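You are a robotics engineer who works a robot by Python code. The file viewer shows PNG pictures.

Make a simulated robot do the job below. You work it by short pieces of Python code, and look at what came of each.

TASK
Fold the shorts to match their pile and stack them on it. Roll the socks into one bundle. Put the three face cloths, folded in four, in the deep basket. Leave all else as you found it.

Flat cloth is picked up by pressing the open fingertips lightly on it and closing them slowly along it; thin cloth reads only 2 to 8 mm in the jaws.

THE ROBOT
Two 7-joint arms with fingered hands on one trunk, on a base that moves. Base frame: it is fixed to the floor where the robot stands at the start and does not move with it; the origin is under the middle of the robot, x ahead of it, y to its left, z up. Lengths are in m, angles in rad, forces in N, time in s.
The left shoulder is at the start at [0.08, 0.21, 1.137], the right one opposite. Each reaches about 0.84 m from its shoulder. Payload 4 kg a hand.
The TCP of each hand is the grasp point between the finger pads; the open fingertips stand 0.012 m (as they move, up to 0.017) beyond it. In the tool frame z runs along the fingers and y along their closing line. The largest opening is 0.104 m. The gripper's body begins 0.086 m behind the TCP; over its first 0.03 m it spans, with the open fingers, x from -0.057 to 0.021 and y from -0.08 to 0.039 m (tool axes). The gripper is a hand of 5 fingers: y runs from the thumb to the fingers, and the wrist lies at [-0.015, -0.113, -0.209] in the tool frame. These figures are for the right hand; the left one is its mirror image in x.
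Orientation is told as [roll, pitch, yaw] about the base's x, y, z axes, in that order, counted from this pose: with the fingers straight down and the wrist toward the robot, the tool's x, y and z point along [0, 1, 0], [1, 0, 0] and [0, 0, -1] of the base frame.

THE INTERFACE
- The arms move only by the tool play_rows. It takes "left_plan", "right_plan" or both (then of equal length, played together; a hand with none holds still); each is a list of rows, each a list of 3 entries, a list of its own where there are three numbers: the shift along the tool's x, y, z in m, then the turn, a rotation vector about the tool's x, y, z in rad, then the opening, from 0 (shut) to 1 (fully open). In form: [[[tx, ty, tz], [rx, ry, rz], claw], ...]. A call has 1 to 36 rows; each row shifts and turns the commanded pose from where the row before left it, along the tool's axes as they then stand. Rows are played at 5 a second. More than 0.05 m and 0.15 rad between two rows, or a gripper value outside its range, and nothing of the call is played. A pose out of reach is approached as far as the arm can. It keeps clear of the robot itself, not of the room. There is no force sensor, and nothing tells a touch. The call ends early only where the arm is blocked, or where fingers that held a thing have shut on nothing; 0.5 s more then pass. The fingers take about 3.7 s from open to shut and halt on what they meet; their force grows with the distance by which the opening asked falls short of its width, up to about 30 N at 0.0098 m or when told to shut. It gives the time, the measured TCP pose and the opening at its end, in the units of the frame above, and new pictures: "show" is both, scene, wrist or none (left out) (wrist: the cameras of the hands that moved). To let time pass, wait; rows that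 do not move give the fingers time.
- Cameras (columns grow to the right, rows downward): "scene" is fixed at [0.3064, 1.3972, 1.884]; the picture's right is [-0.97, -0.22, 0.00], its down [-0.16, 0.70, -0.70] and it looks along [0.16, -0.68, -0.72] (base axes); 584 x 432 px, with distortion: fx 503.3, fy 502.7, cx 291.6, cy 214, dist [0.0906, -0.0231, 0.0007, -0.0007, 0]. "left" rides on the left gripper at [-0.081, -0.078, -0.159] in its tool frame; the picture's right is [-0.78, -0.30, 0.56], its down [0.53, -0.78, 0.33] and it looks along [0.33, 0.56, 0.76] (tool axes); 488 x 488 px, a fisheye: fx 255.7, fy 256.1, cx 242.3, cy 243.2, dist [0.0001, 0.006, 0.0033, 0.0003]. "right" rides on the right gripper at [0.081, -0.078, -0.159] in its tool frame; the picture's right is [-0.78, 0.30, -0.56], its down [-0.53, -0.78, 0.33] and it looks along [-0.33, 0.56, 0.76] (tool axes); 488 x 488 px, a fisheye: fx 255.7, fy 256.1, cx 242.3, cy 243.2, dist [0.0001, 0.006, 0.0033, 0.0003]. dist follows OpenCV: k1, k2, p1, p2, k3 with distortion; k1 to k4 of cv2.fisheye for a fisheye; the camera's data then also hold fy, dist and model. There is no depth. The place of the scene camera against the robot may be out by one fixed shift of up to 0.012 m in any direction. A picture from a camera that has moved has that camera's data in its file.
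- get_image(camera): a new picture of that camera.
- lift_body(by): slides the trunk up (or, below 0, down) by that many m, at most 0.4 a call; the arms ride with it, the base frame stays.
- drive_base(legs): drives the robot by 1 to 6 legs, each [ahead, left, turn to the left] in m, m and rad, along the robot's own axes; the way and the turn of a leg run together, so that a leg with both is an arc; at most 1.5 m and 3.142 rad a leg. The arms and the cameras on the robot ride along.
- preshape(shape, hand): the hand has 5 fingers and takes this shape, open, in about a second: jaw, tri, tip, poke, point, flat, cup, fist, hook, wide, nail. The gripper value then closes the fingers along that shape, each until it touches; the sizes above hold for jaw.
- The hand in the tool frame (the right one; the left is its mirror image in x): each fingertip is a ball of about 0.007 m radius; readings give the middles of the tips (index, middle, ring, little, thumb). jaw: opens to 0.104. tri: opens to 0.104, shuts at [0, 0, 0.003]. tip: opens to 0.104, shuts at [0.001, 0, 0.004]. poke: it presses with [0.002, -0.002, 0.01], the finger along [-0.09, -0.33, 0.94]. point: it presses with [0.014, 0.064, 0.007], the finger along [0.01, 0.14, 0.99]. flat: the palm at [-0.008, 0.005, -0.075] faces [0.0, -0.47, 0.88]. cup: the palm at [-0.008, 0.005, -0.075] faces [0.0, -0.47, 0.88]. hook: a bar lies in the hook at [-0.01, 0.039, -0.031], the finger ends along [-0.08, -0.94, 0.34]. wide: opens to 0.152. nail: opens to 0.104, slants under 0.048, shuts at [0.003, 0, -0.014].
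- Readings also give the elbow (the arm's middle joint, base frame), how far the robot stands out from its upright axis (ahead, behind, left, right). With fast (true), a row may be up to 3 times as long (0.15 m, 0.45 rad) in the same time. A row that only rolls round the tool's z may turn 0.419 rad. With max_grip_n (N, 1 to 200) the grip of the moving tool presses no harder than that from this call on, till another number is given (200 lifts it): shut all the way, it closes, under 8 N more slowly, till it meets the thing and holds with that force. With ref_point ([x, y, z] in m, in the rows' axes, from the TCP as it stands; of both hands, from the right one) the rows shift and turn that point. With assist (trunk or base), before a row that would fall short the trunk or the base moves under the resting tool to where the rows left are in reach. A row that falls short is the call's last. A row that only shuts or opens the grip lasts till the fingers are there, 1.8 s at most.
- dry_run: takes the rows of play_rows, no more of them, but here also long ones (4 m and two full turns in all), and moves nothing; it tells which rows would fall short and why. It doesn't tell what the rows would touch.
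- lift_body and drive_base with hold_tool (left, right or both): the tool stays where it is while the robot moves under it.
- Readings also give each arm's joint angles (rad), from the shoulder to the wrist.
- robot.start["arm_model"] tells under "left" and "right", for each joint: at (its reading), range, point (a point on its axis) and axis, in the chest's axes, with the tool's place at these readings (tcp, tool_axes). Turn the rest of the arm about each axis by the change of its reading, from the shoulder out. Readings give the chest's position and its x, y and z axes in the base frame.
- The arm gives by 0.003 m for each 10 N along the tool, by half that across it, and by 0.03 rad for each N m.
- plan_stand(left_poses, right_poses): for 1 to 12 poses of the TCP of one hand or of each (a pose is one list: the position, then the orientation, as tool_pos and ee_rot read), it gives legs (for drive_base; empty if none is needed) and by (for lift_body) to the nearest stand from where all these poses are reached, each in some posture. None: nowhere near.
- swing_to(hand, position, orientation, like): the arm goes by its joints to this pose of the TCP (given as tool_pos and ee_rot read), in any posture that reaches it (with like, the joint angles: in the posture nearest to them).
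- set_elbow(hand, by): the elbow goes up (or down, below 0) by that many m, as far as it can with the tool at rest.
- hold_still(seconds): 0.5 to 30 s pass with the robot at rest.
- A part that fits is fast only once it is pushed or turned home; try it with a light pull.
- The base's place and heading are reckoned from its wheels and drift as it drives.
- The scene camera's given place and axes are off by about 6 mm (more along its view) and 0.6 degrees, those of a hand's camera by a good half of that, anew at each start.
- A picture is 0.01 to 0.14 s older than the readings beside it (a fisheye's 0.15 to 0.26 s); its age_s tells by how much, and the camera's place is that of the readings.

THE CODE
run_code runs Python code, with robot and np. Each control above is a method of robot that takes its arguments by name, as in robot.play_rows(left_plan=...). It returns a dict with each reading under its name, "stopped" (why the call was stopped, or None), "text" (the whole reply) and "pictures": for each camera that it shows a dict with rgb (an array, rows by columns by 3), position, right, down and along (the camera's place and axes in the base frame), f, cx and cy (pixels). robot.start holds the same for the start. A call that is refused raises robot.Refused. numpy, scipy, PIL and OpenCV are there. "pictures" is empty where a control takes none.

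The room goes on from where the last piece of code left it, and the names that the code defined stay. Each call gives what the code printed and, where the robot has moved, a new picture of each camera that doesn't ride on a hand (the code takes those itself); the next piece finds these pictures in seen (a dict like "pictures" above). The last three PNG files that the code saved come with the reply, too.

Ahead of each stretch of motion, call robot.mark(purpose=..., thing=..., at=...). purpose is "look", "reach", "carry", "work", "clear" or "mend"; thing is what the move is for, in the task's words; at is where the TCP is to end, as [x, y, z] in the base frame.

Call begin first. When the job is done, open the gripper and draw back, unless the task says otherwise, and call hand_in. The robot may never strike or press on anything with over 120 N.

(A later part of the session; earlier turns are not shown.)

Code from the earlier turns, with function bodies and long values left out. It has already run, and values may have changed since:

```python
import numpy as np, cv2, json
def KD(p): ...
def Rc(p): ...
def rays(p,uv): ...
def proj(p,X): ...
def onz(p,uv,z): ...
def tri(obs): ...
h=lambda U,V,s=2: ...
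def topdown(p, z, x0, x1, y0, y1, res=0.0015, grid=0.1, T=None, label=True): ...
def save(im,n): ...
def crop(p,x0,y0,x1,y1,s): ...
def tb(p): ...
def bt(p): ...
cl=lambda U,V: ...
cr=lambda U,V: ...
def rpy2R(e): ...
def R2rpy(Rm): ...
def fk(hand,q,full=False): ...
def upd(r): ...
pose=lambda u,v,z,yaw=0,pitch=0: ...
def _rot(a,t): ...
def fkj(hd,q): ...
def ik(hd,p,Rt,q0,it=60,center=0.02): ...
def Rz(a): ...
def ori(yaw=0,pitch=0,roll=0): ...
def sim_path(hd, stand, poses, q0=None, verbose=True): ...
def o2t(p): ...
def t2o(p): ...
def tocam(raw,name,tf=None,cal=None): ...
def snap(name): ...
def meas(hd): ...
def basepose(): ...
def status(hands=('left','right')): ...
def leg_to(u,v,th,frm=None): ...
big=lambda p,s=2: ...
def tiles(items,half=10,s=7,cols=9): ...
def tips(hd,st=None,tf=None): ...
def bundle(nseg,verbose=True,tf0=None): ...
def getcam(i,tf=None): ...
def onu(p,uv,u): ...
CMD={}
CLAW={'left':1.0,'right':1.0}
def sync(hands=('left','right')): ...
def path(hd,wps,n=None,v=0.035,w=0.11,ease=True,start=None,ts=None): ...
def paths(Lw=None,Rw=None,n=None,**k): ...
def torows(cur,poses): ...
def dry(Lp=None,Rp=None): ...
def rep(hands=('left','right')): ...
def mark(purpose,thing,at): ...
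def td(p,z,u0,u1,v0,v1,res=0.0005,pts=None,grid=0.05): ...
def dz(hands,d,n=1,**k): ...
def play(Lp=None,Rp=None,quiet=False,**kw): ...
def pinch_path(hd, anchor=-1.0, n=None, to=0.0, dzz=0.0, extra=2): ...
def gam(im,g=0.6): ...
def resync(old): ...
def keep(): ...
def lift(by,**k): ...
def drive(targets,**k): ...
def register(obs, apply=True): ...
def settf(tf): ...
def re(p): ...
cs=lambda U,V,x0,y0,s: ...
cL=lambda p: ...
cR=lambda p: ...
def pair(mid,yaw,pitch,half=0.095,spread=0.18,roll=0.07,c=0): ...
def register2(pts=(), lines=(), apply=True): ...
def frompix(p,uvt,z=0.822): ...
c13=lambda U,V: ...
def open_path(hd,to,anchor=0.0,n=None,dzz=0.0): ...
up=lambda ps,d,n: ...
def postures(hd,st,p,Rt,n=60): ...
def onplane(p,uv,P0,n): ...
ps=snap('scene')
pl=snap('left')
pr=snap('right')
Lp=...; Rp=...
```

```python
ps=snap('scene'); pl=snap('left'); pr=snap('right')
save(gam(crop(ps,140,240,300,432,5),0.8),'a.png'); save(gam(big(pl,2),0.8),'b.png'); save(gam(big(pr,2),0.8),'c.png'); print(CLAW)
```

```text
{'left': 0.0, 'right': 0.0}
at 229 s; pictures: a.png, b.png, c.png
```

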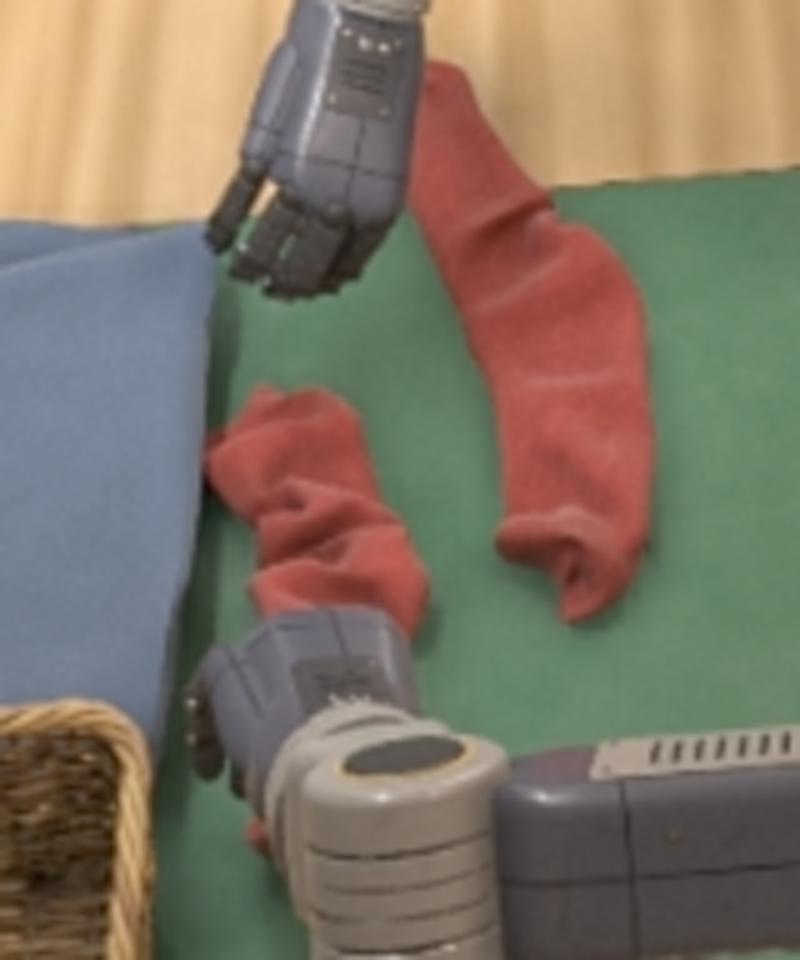

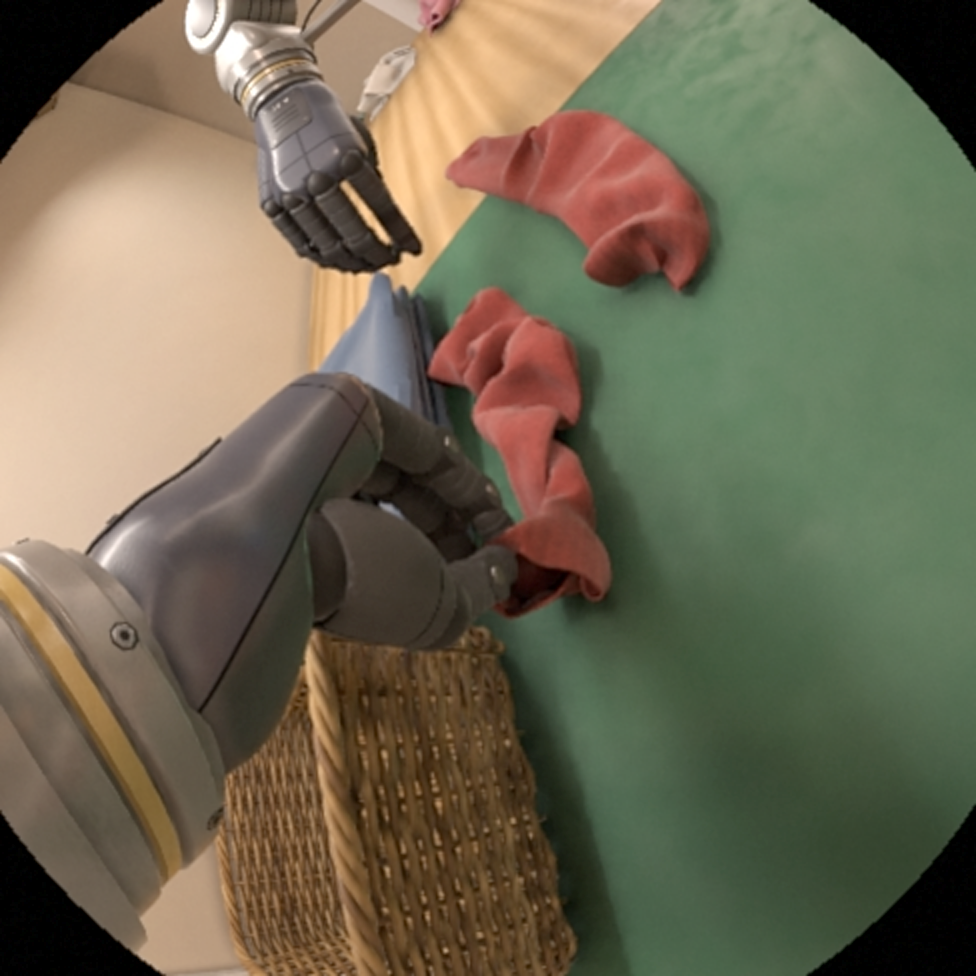

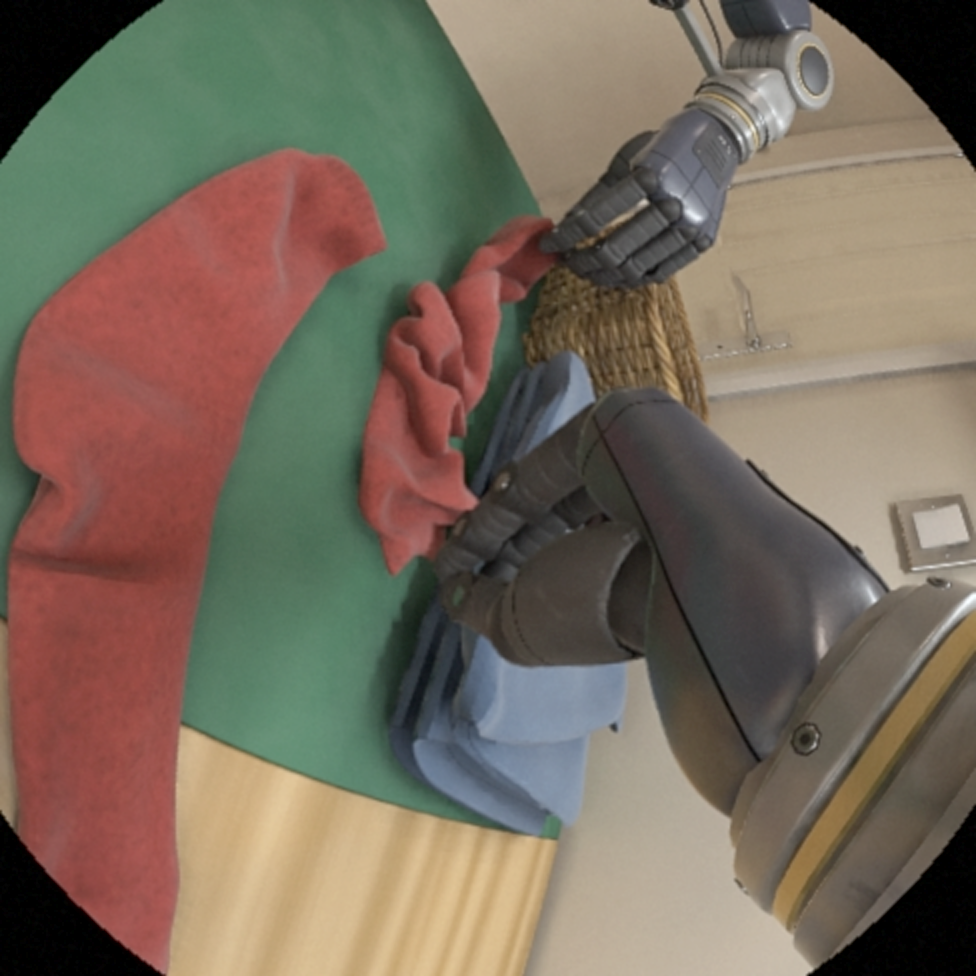

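```python
mark('mend','socks',(0.79,0.50,1.30))
Lp,Rp=paths([((0.845,0.70,1.02),ori(-1.45,-0.1,0.25),0),((0.83,0.60,1.20),ori(-1.3,-0.25,0.15),0),((0.80,0.50,1.31),ori(-1.1,-0.4,0.1),0)],
            [((0.84,0.42,0.93),ori(1.0,-0.05,-0.2),0.3),((0.80,0.33,0.96),ori(0.3,-0.05,0.2),0.6),((0.77,0.30,0.96),ori(-0.2,-0.05,0.6),0.7)],n=22,ts=[0.3,0.68,1])
if dry(Lp,Rp): play(Lp,Rp)
ps=snap('scene'); pl=snap('left'); pr=snap('right')
save(big(ps,2),'a.png'); save(gam(big(pl,2),0.8),'b.png'); save(gam(big(pr,2),0.8),'c.png')
```

```text
DRY: every row is in reach
l t=233.9 p [0.8003 0.5002 1.3103] d(mm) [0.3 0.2 0.3] dR [ 0.001  0.002 -0.003] gap 0.0059 tipz [1.3043 1.3044 1.3085 1.3213 1.3032] elb [0.59 0.85 1.25]
r t=233.9 p [0.7704 0.2992 0.9595] d(mm) [ 0.4 -0.8 -0.5] dR [-0.    -0.001 -0.003] gap 0.0726 tipz [0.9547 0.9444 0.9379 0.9411 0.9481] elb [0.54 0.48 1.17]
at 234 s; pictures: scene, a.png, b.png, c.png
```

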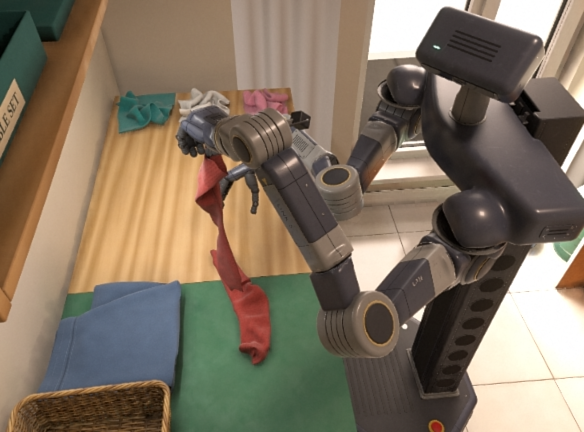

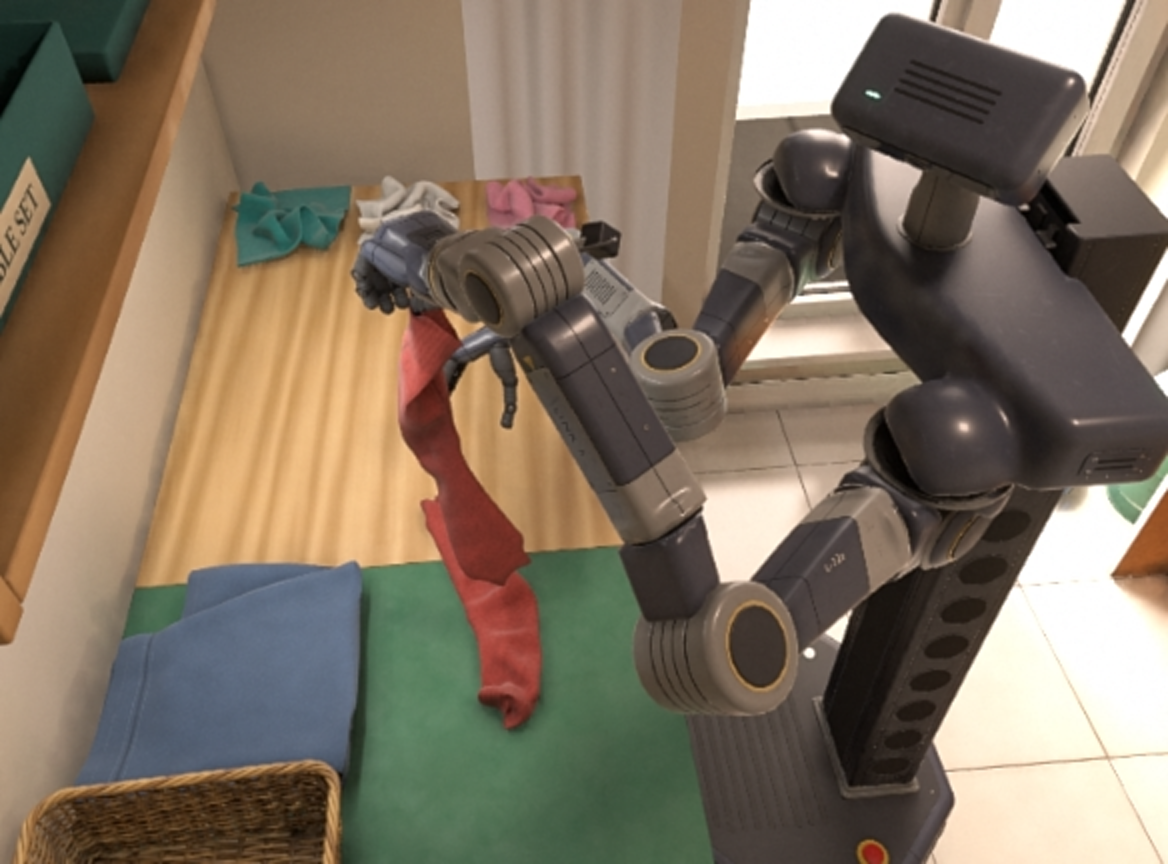

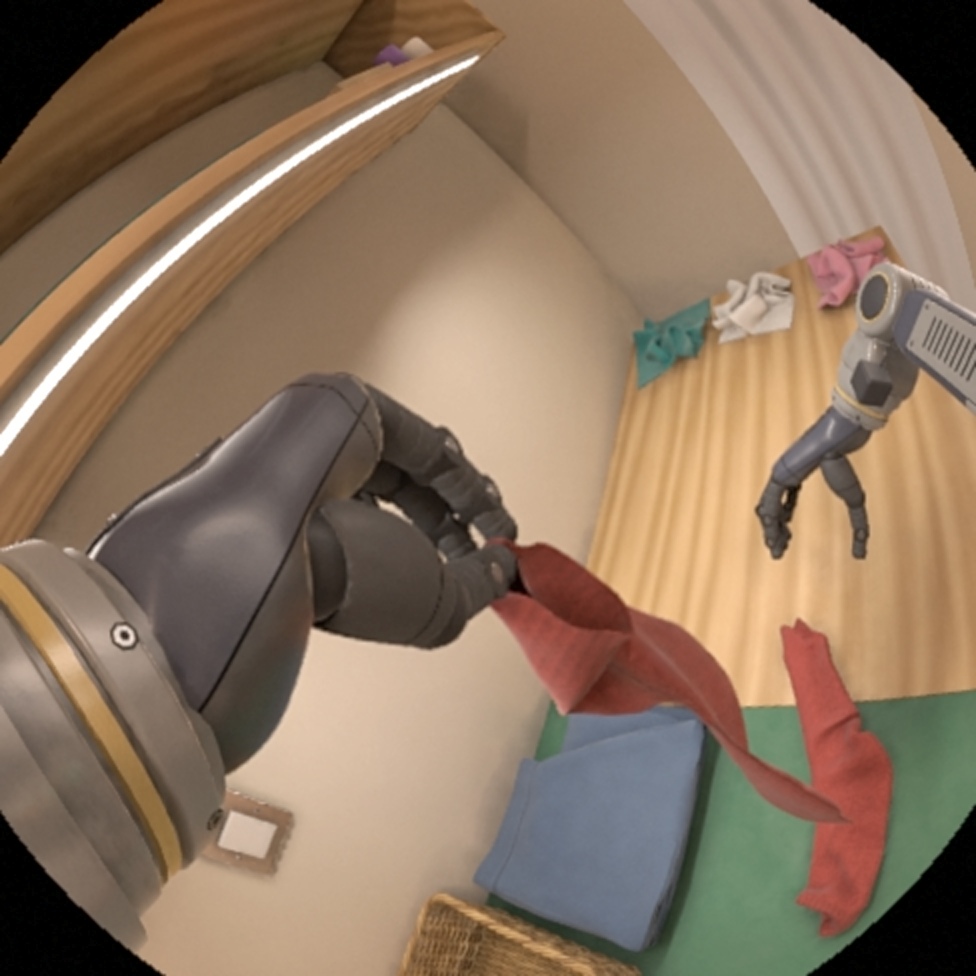

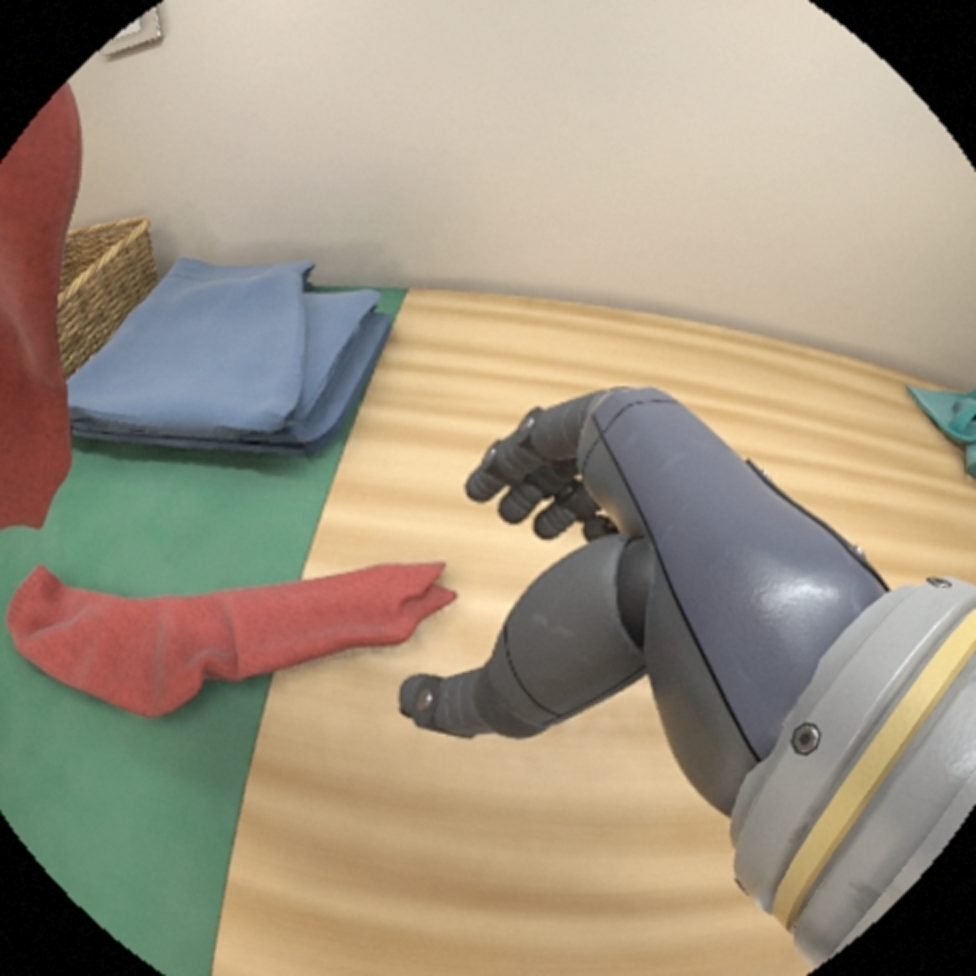

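```python
import time; time.sleep(1.5)
ps=snap('scene'); pl=snap('left'); pr=snap('right')
save(gam(crop(ps,170,130,300,320,6),0.7),'a.png'); save(gam(crop(pl,230,250,460,440,5),0.7),'b.png'); save(gam(big(pr,2),0.8),'c.png')
```

```text
at 237 s; pictures: a.png, b.png, c.png
```

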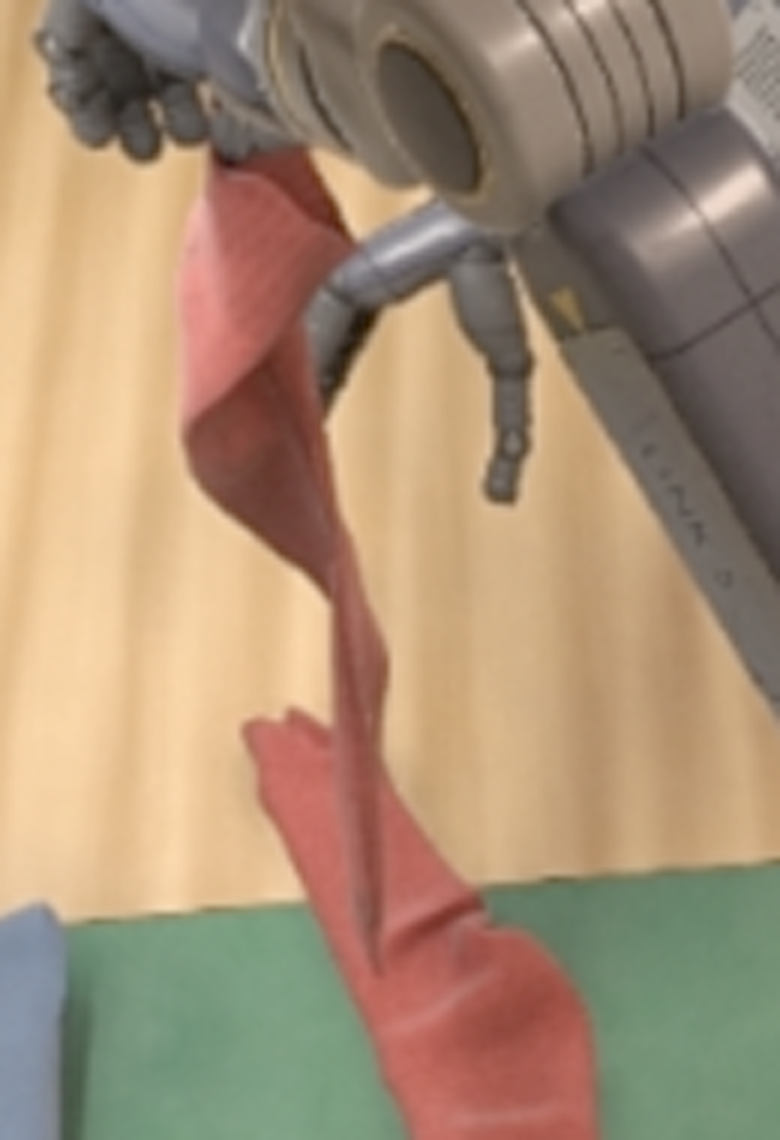

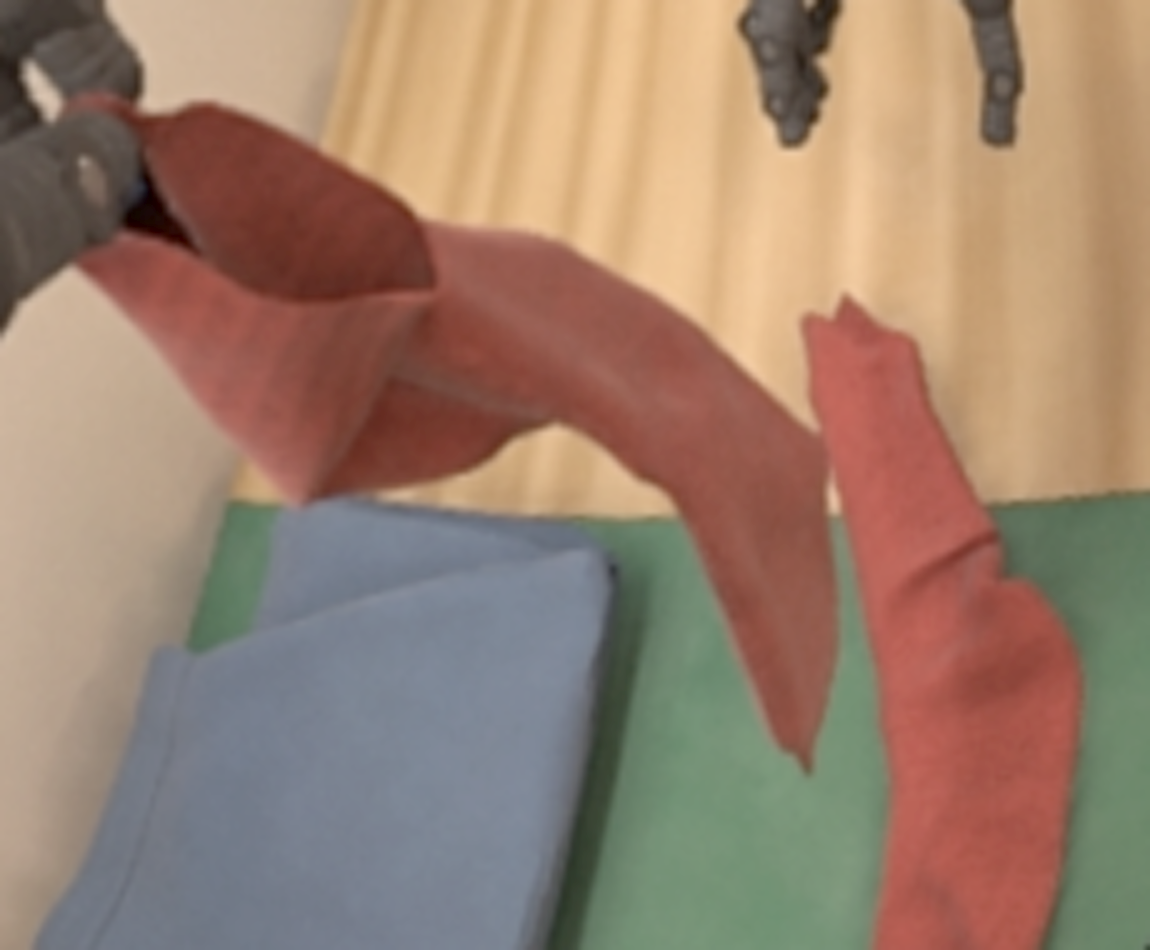

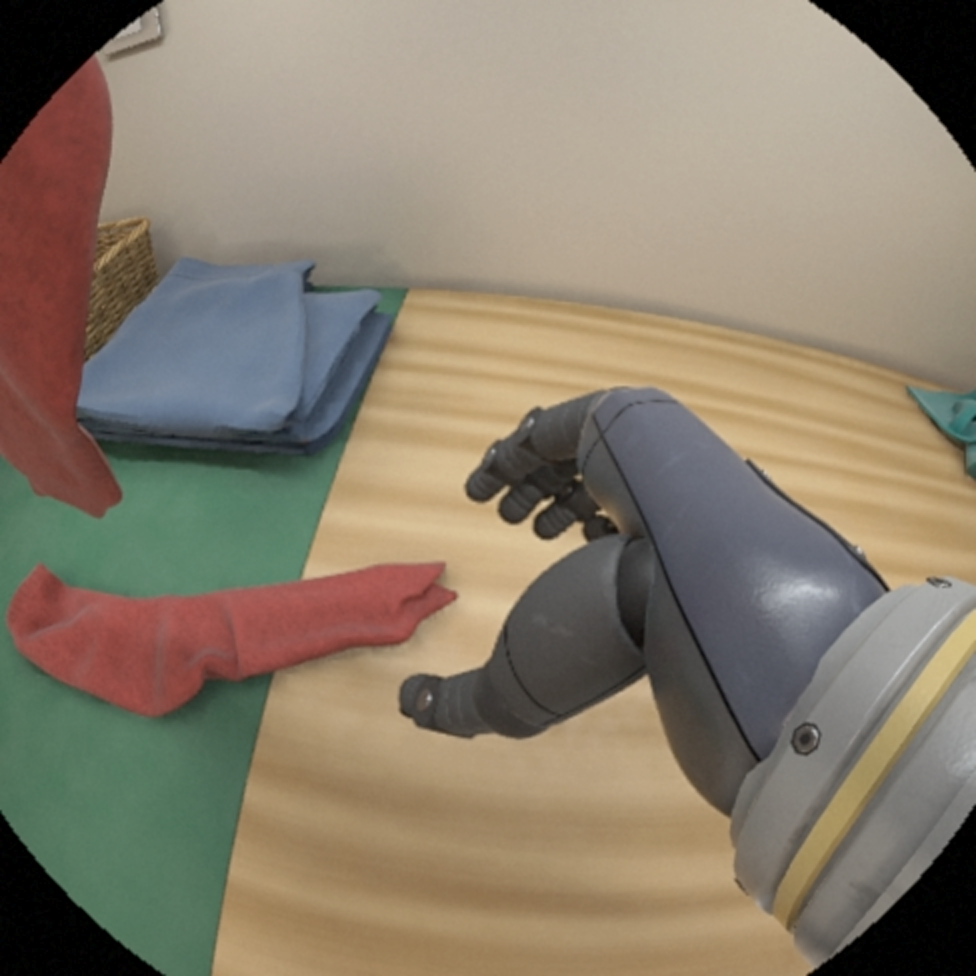

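```python
seq=[]
for i in range(4):
    time.sleep(0.4); seq.append((snap('scene'),snap('left'),snap('right')))
save(gam(np.hstack([crop(s[0],180,140,290,310,3) for s in seq]),0.7),'a.png')
save(gam(np.hstack([crop(s[1],240,260,440,430,2) for s in seq]),0.7),'b.png')
save(gam(np.hstack([crop(s[2],0,0,120,300,3) for s in seq]),0.7),'c.png')
```

```text
at 240 s; pictures: a.png, b.png, c.png
```

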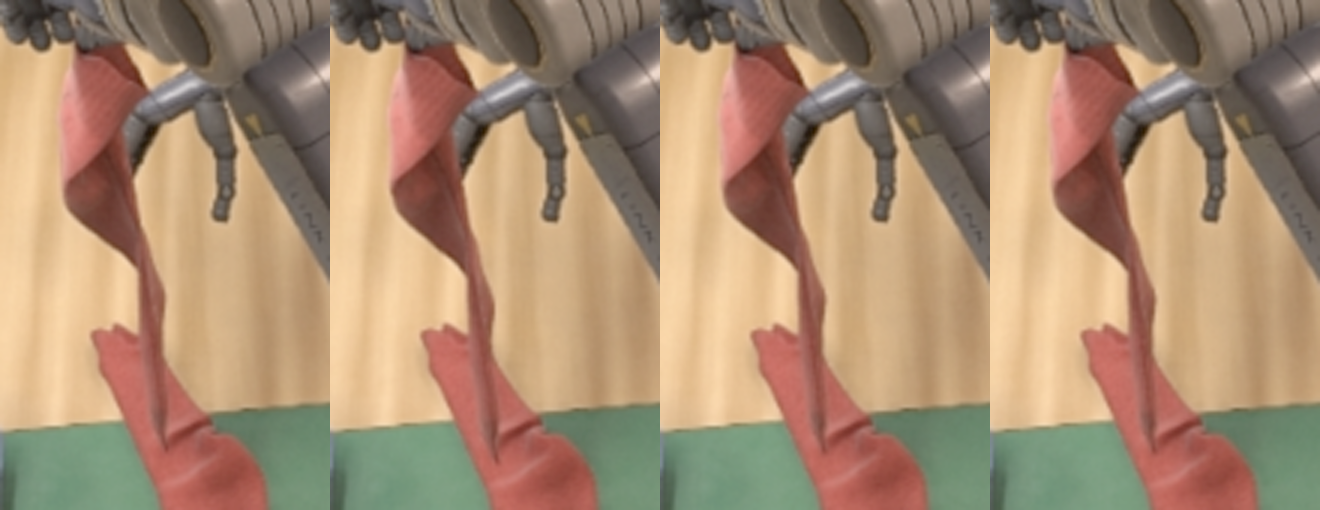

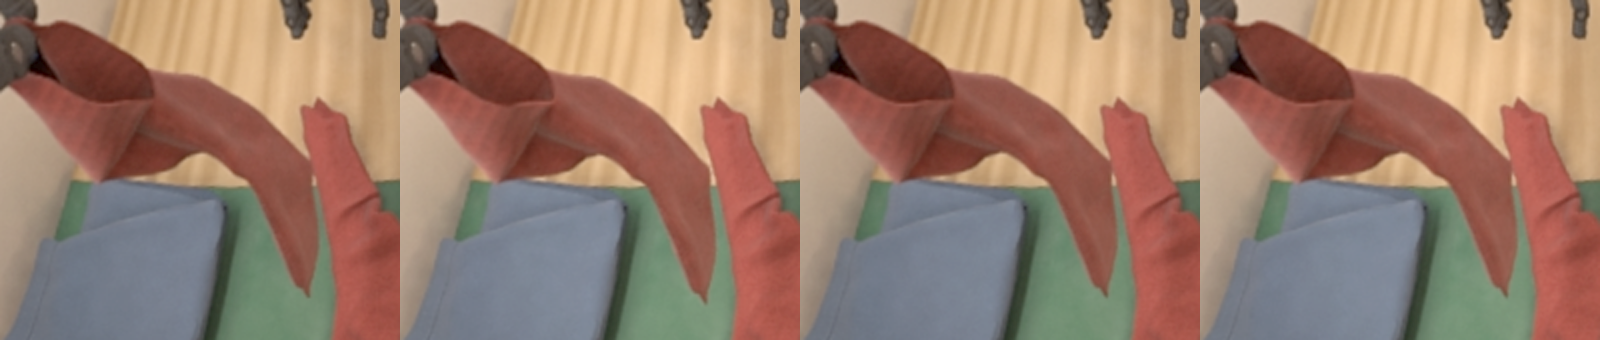

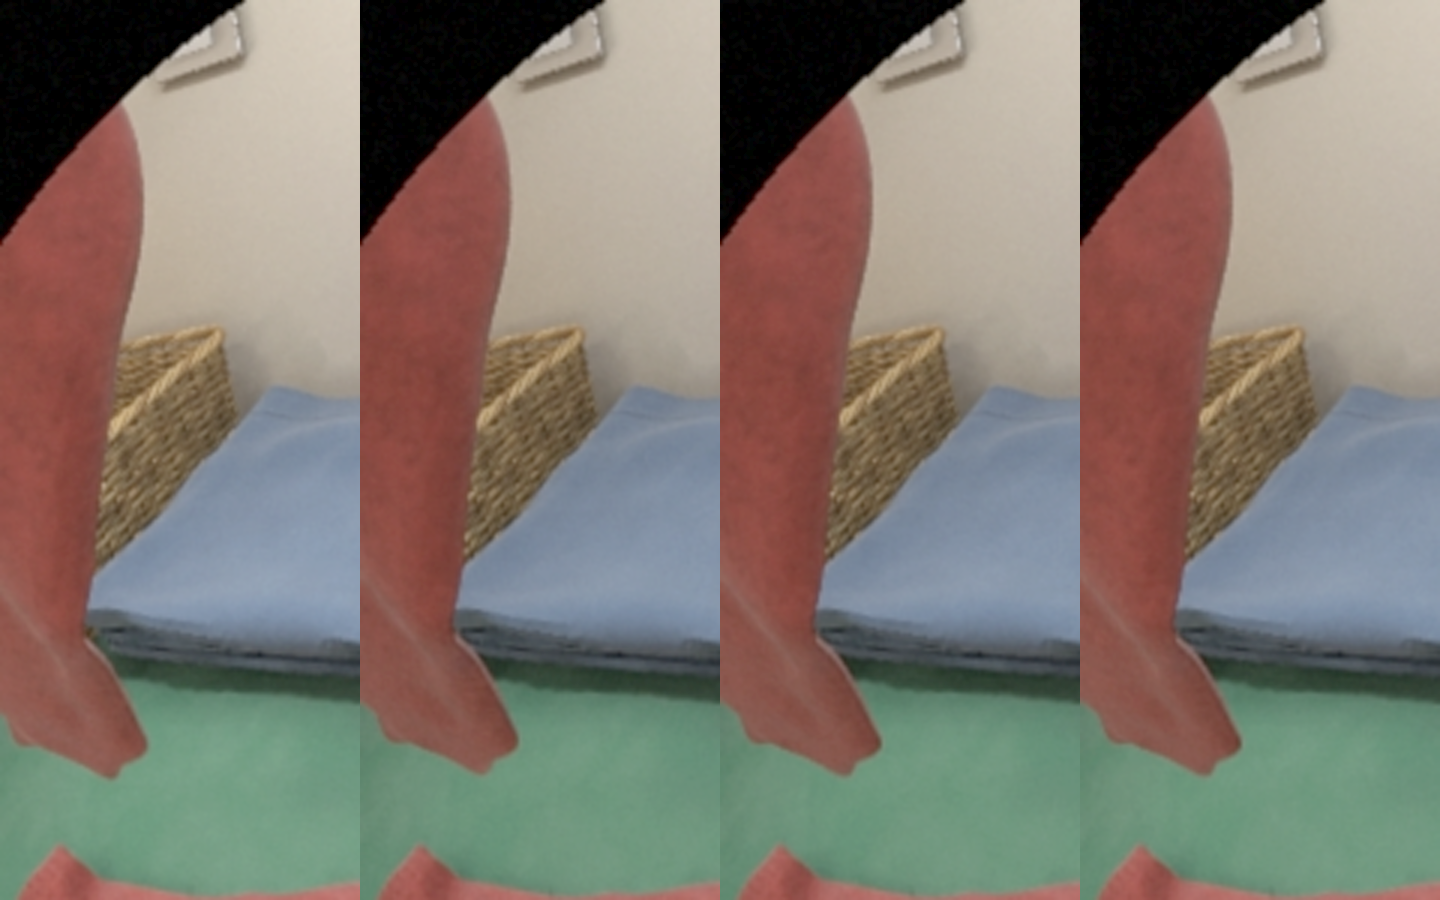

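```python
ps,pl,pr=seq[-1]
save(gam(crop(pl,240,260,440,430,6),0.6),'a.png'); save(gam(crop(ps,180,140,290,310,7),0.6),'b.png')
print(tri([(ps,(235,290)),(pl,(392.5,407.5))]), tri([(ps,(235,290)),(pr,(7,247))]))
print(tri([(ps,(234.3,239.3)),(pl,(395,342.5))]), tri([(pl,(395,342.5)),(pr,(50,249))]), tri([(pl,(395,342.5)),(pr,(42,257))]))
print(tri([(ps,(201.7,203.3)),(pl,(290,350))]))
```

```text
(array([0.7816, 0.5545, 0.959 ]), [0.0002, 0.0002]) (array([0.7795, 0.5544, 0.9578]), [0.0024, 0.0024])
(array([0.7759, 0.4566, 1.0182]), [0.0004, 0.0004]) (array([0.7752, 0.4506, 0.9893]), [0.0087, 0.0087]) (array([0.7697, 0.4523, 0.9925]), [0.0131, 0.0131])
(array([0.8275, 0.5224, 1.2062]), [0.0021, 0.0021])
at 240 s; pictures: a.png, b.png
```

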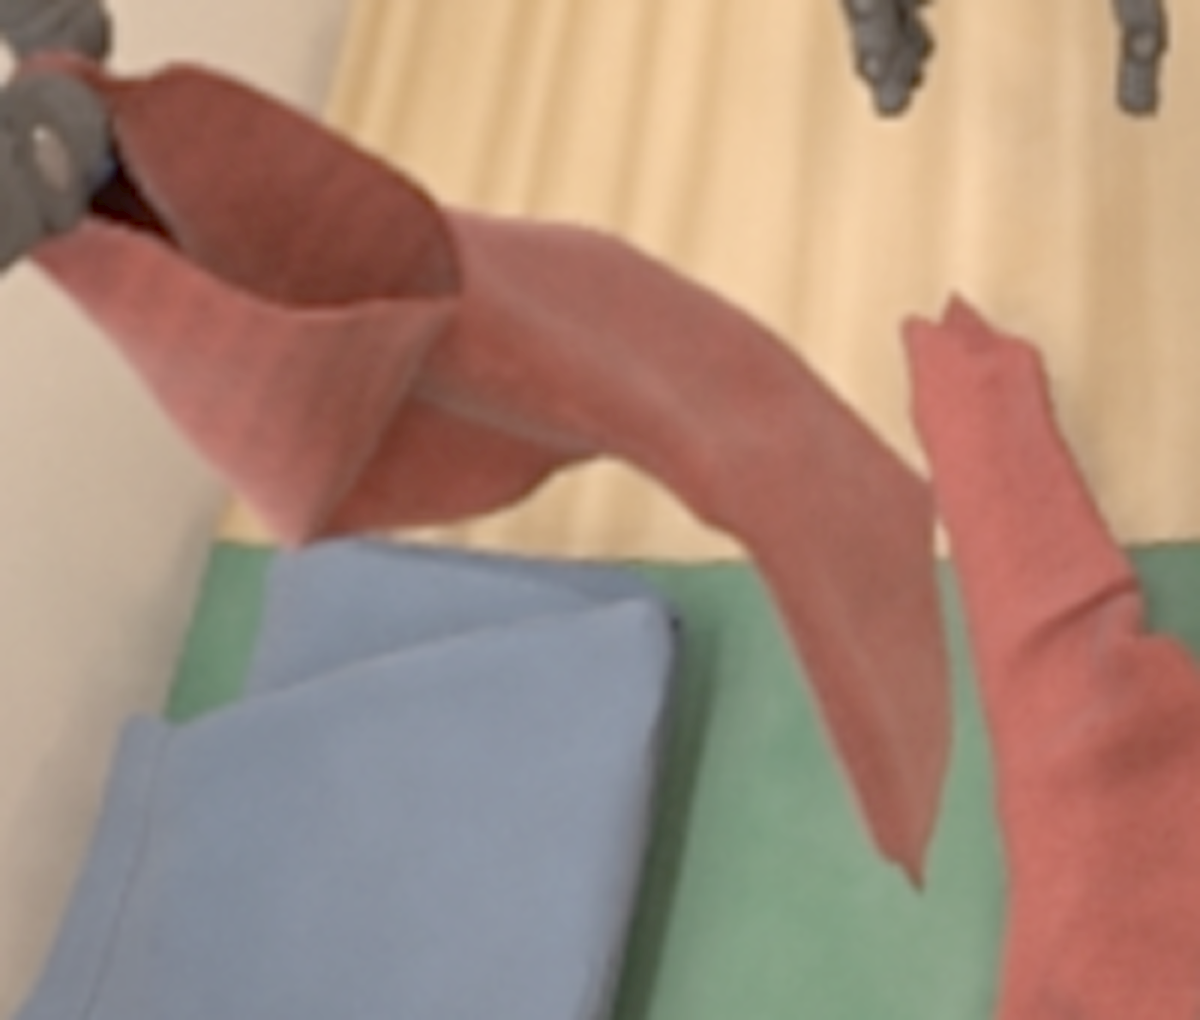

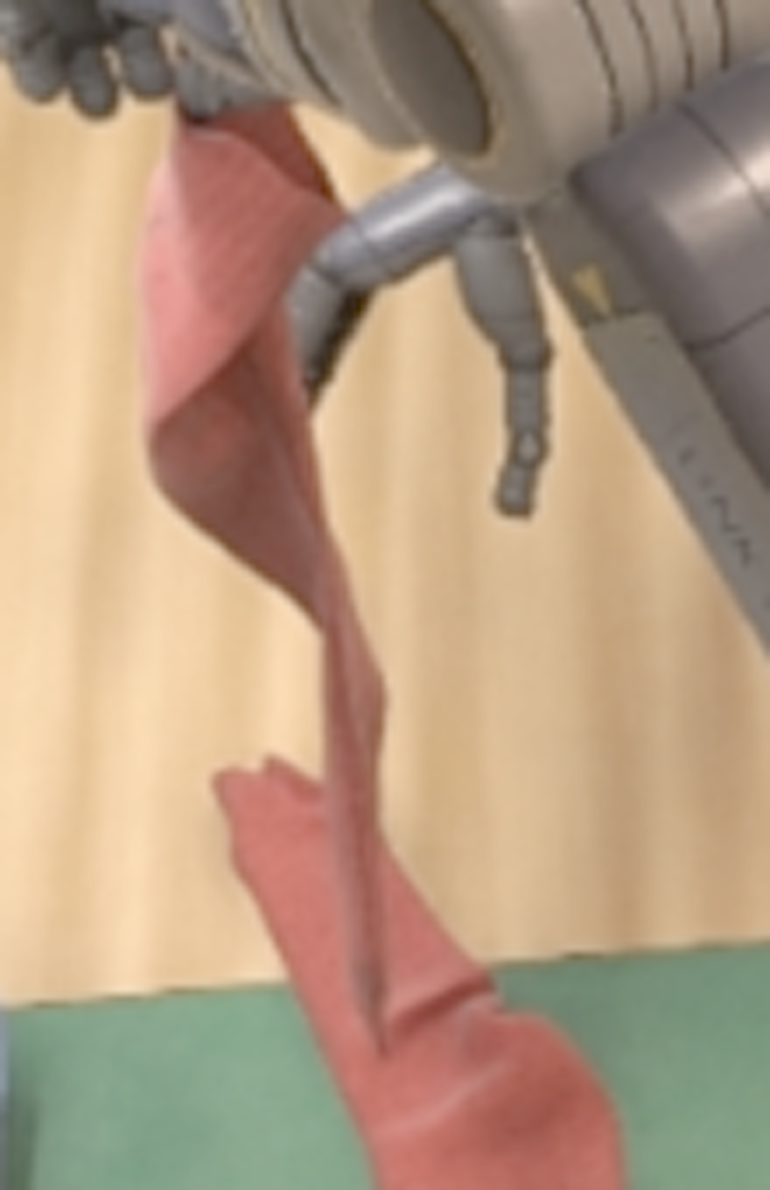

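```python
def vplane(p,u,v0,v1,z0,z1,res=0.0005):
    vv,zz=np.meshgrid(np.arange(v1,v0,-res),np.arange(z1,z0,-res)); X=np.stack([np.full_like(vv,u),vv,zz],-1).reshape(-1,3)
    uv=np.array(proj(p,X)).reshape(vv.shape+(2,)).astype(np.float32); im=cv2.remap(np.ascontiguousarray(p['rgb']),uv[...,0],uv[...,1],cv2.INTER_CUBIC).copy()
    for v in np.arange(np.ceil(v0/0.05)*0.05,v1,0.05): x=int((v1-v)/res); cv2.line(im,(x,0),(x,im.shape[0]),(200,200,200),1); cv2.putText(im,'%.2f'%v,(x+2,12),0,0.4,(255,255,0),1)
    for z in np.arange(np.ceil(z0/0.05)*0.05,z1,0.05): y=int((z1-z)/res); cv2.line(im,(0,y),(im.shape[1],y),(200,200,200),1); cv2.putText(im,'%.2f'%z,(2,y-2),0,0.4,(255,255,0),1)
    return im
save(gam(np.hstack([vplane(pl,0.779,0.38,0.62,0.88,1.32),vplane(pr,0.779,0.38,0.62,0.88,1.32)]),0.7),'a.png')
```

```text
at 240 s; pictures: a.png
```

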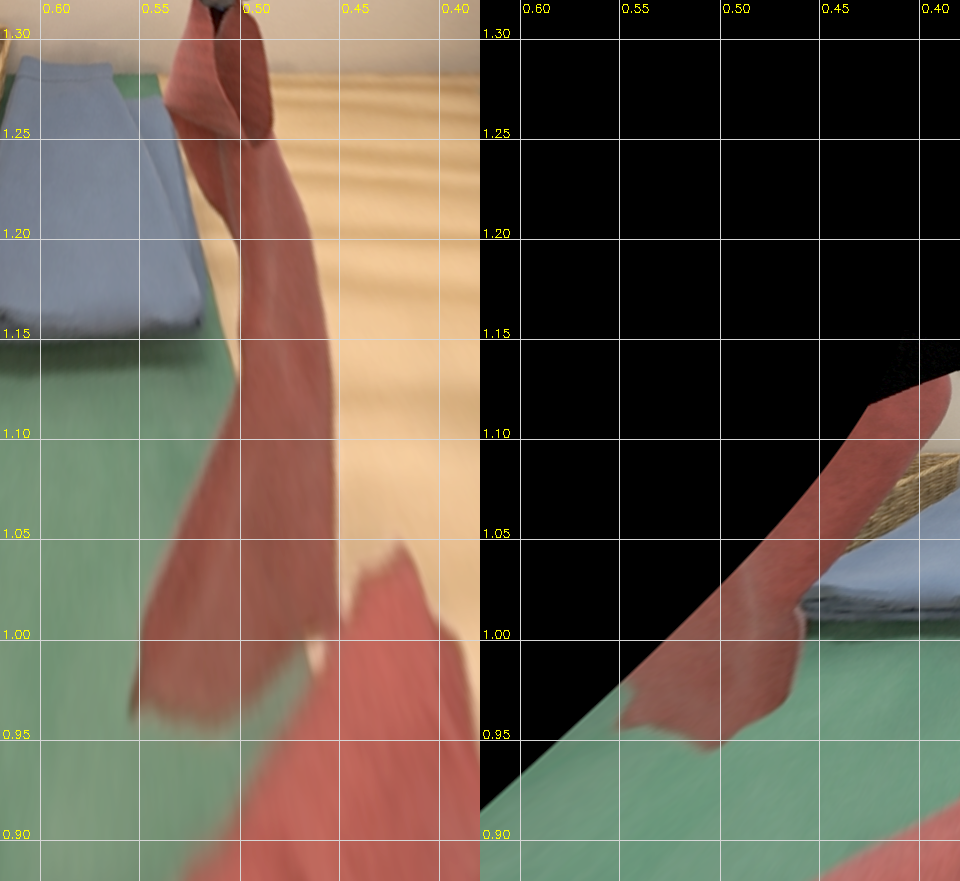

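```python
mark('reach','socks',(0.779,0.50,0.97))
Rp=path('right',[((0.778,0.41,0.985),ori(-0.05,0,1.05),0.62),((0.779,0.502,0.972),ori(0,0,1.15),0.55)],n=9)
if dry(None,Rp): play(None,Rp)
ps=snap('scene'); pl=snap('left'); pr=snap('right')
save(big(ps,2),'a.png'); save(gam(big(pl,2),0.8),'b.png'); save(gam(big(pr,2),0.8),'c.png'); status()
```

```text
DRY: every row is in reach
r t=241.9 p [0.7792 0.5017 0.9719] d(mm) [ 0.2 -0.3 -0.1] dR [ 0.002 -0.002  0.003] gap 0.0578 tipz [0.9686 0.9534 0.9401 0.9307 0.9641] elb [0.51 0.5  1.21]
t 241.9 stopped None base [0.276  0.4594 0.0032 1.187 ]
  left [0.8003 0.5005 1.31  ] rpy [ 0.099 -0.398 -1.103] gap 0.0059 elbow [0.59 0.85 1.25] q [ 0.6   1.84 -0.83  1.34  1.82 -1.3  -0.19]
  right [0.7792 0.5017 0.9719] rpy [ 1.152 -0.002  0.003] gap 0.0578 elbow [0.51 0.5  1.21] q [-0.97  1.6   2.16  1.79 -0.25 -1.52 -0.87]
at 242 s; pictures: scene, a.png, b.png, c.png
```

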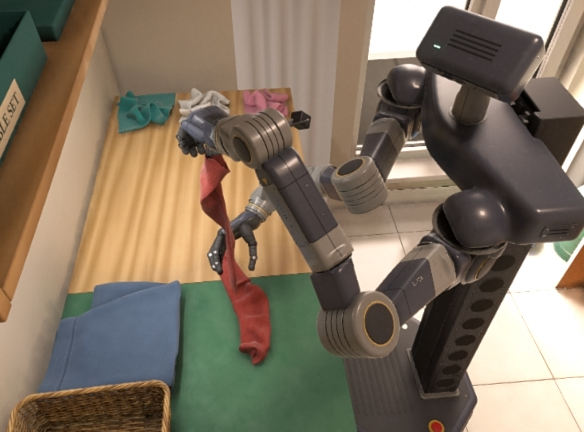

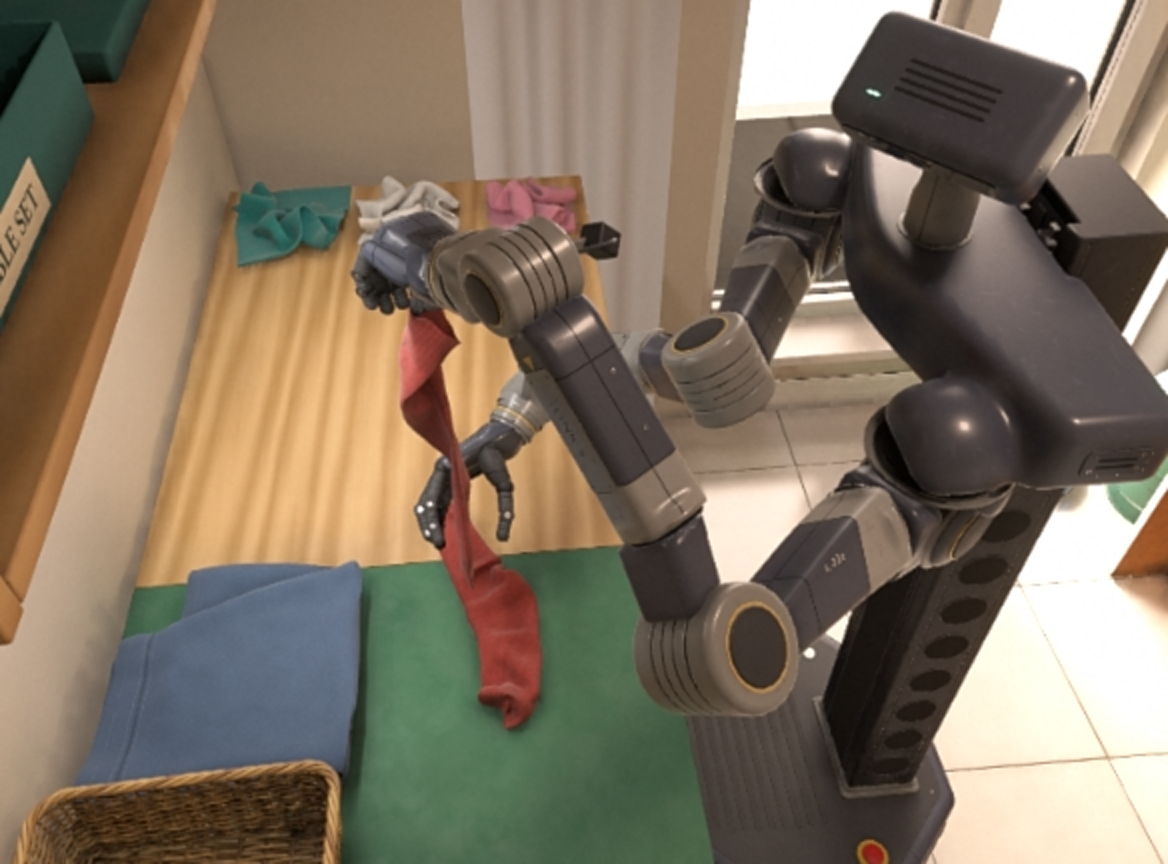

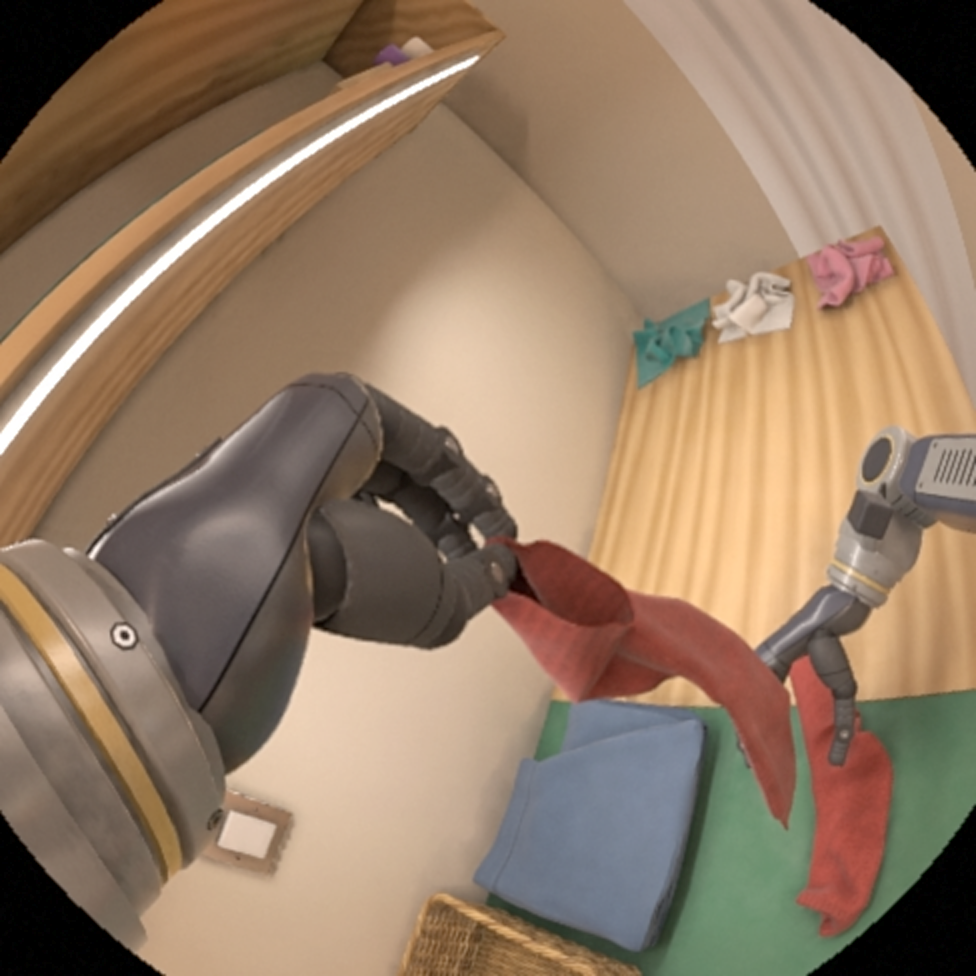

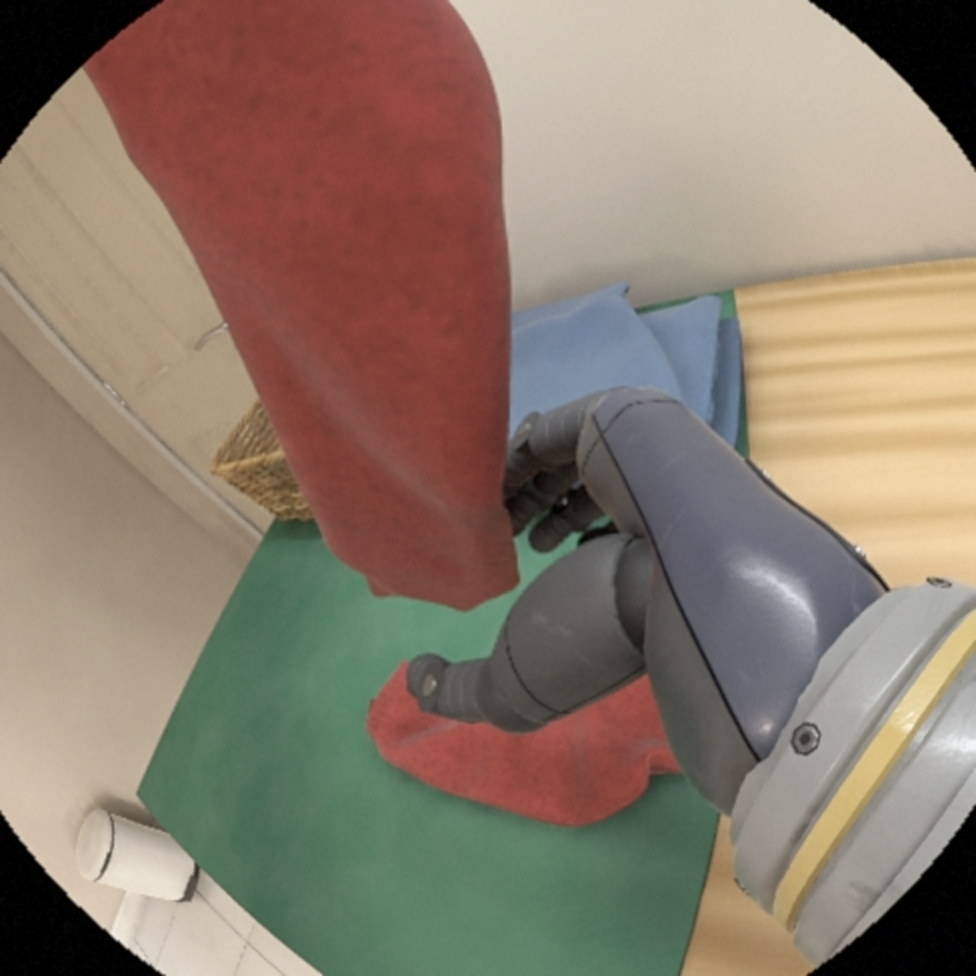

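```python
Rp=path('right',[((0.781,0.505,0.974),None,0.0)],n=11,ease=False); Rp+= [Rp[-1]]*2
play(None,Rp,max_grip_n=14)
mark('carry','socks',(0.805,0.365,0.845))
Lp,Rp=paths([((0.745,0.635,1.21),ori(-1.3,-0.3,0.08),0),((0.665,0.675,1.0),ori(-1.5,-0.1,0.05),0)],
            [((0.76,0.42,0.975),ori(0.15,-0.35,0.8),0),((0.725,0.35,0.975),ori(0.35,-0.7,0.4),0)],n=16,ts=[0.5,1])
print([round(float(np.linalg.norm(a[0]-b[0])),3) for a,b in zip(Lp,Rp)])
if dry(Lp,Rp): play(Lp,Rp)
time.sleep(1.0)
ps=snap('scene'); pl=snap('left'); pr=snap('right')
save(big(ps,2),'a.png'); save(gam(big(pl,2),0.8),'b.png'); save(gam(big(pr,2),0.8),'c.png'); status()
```

```text
r t=249.5 p [0.781  0.5053 0.9741] d(mm) [-0.   0.3  0.1] dR [ 0.    -0.002  0.003] gap 0.0076 tipz [0.9709 0.9559 0.9424 0.9328 0.9682] elb [0.51 0.51 1.21]
[0.335, 0.332, 0.327, 0.323, 0.32, 0.319, 0.319, 0.319, 0.318, 0.317, 0.317, 0.319, 0.323, 0.327, 0.33, 0.331]
DRY: every row is in reach
l t=253.2 p [0.6646 0.6757 0.9994] d(mm) [-0.4  0.7 -0.6] dR [ 0.    -0.004  0.001] gap 0.0056 tipz [0.9897 0.9904 0.9945 1.0071 0.992 ] elb [0.43 0.91 1.03]
r t=253.2 p [0.7254 0.3505 0.975 ] d(mm) [0.4 0.5 0. ] dR [-0.003  0.003  0.001] gap 0.0076 tipz [0.9742 0.9682 0.9642 0.9691 0.9674] elb [0.53 0.48 1.11]
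t 253.2 stopped None base [0.276  0.4594 0.0032 1.1858]
  left [0.6646 0.6757 0.9994] rpy [ 0.054 -0.1   -1.5  ] gap 0.0056 elbow [0.43 0.91 1.03] q [ 1.2   1.04 -1.05  1.84  1.76 -1.7  -0.92]
  right [0.7254 0.3505 0.975 ] rpy [ 0.398 -0.696  0.352] gap 0.0076 elbow [0.53 0.48 1.11] q [-0.87  1.28  2.08  2.13  0.21 -2.   -1.62]
at 254 s; pictures: scene, a.png, b.png, c.png
```

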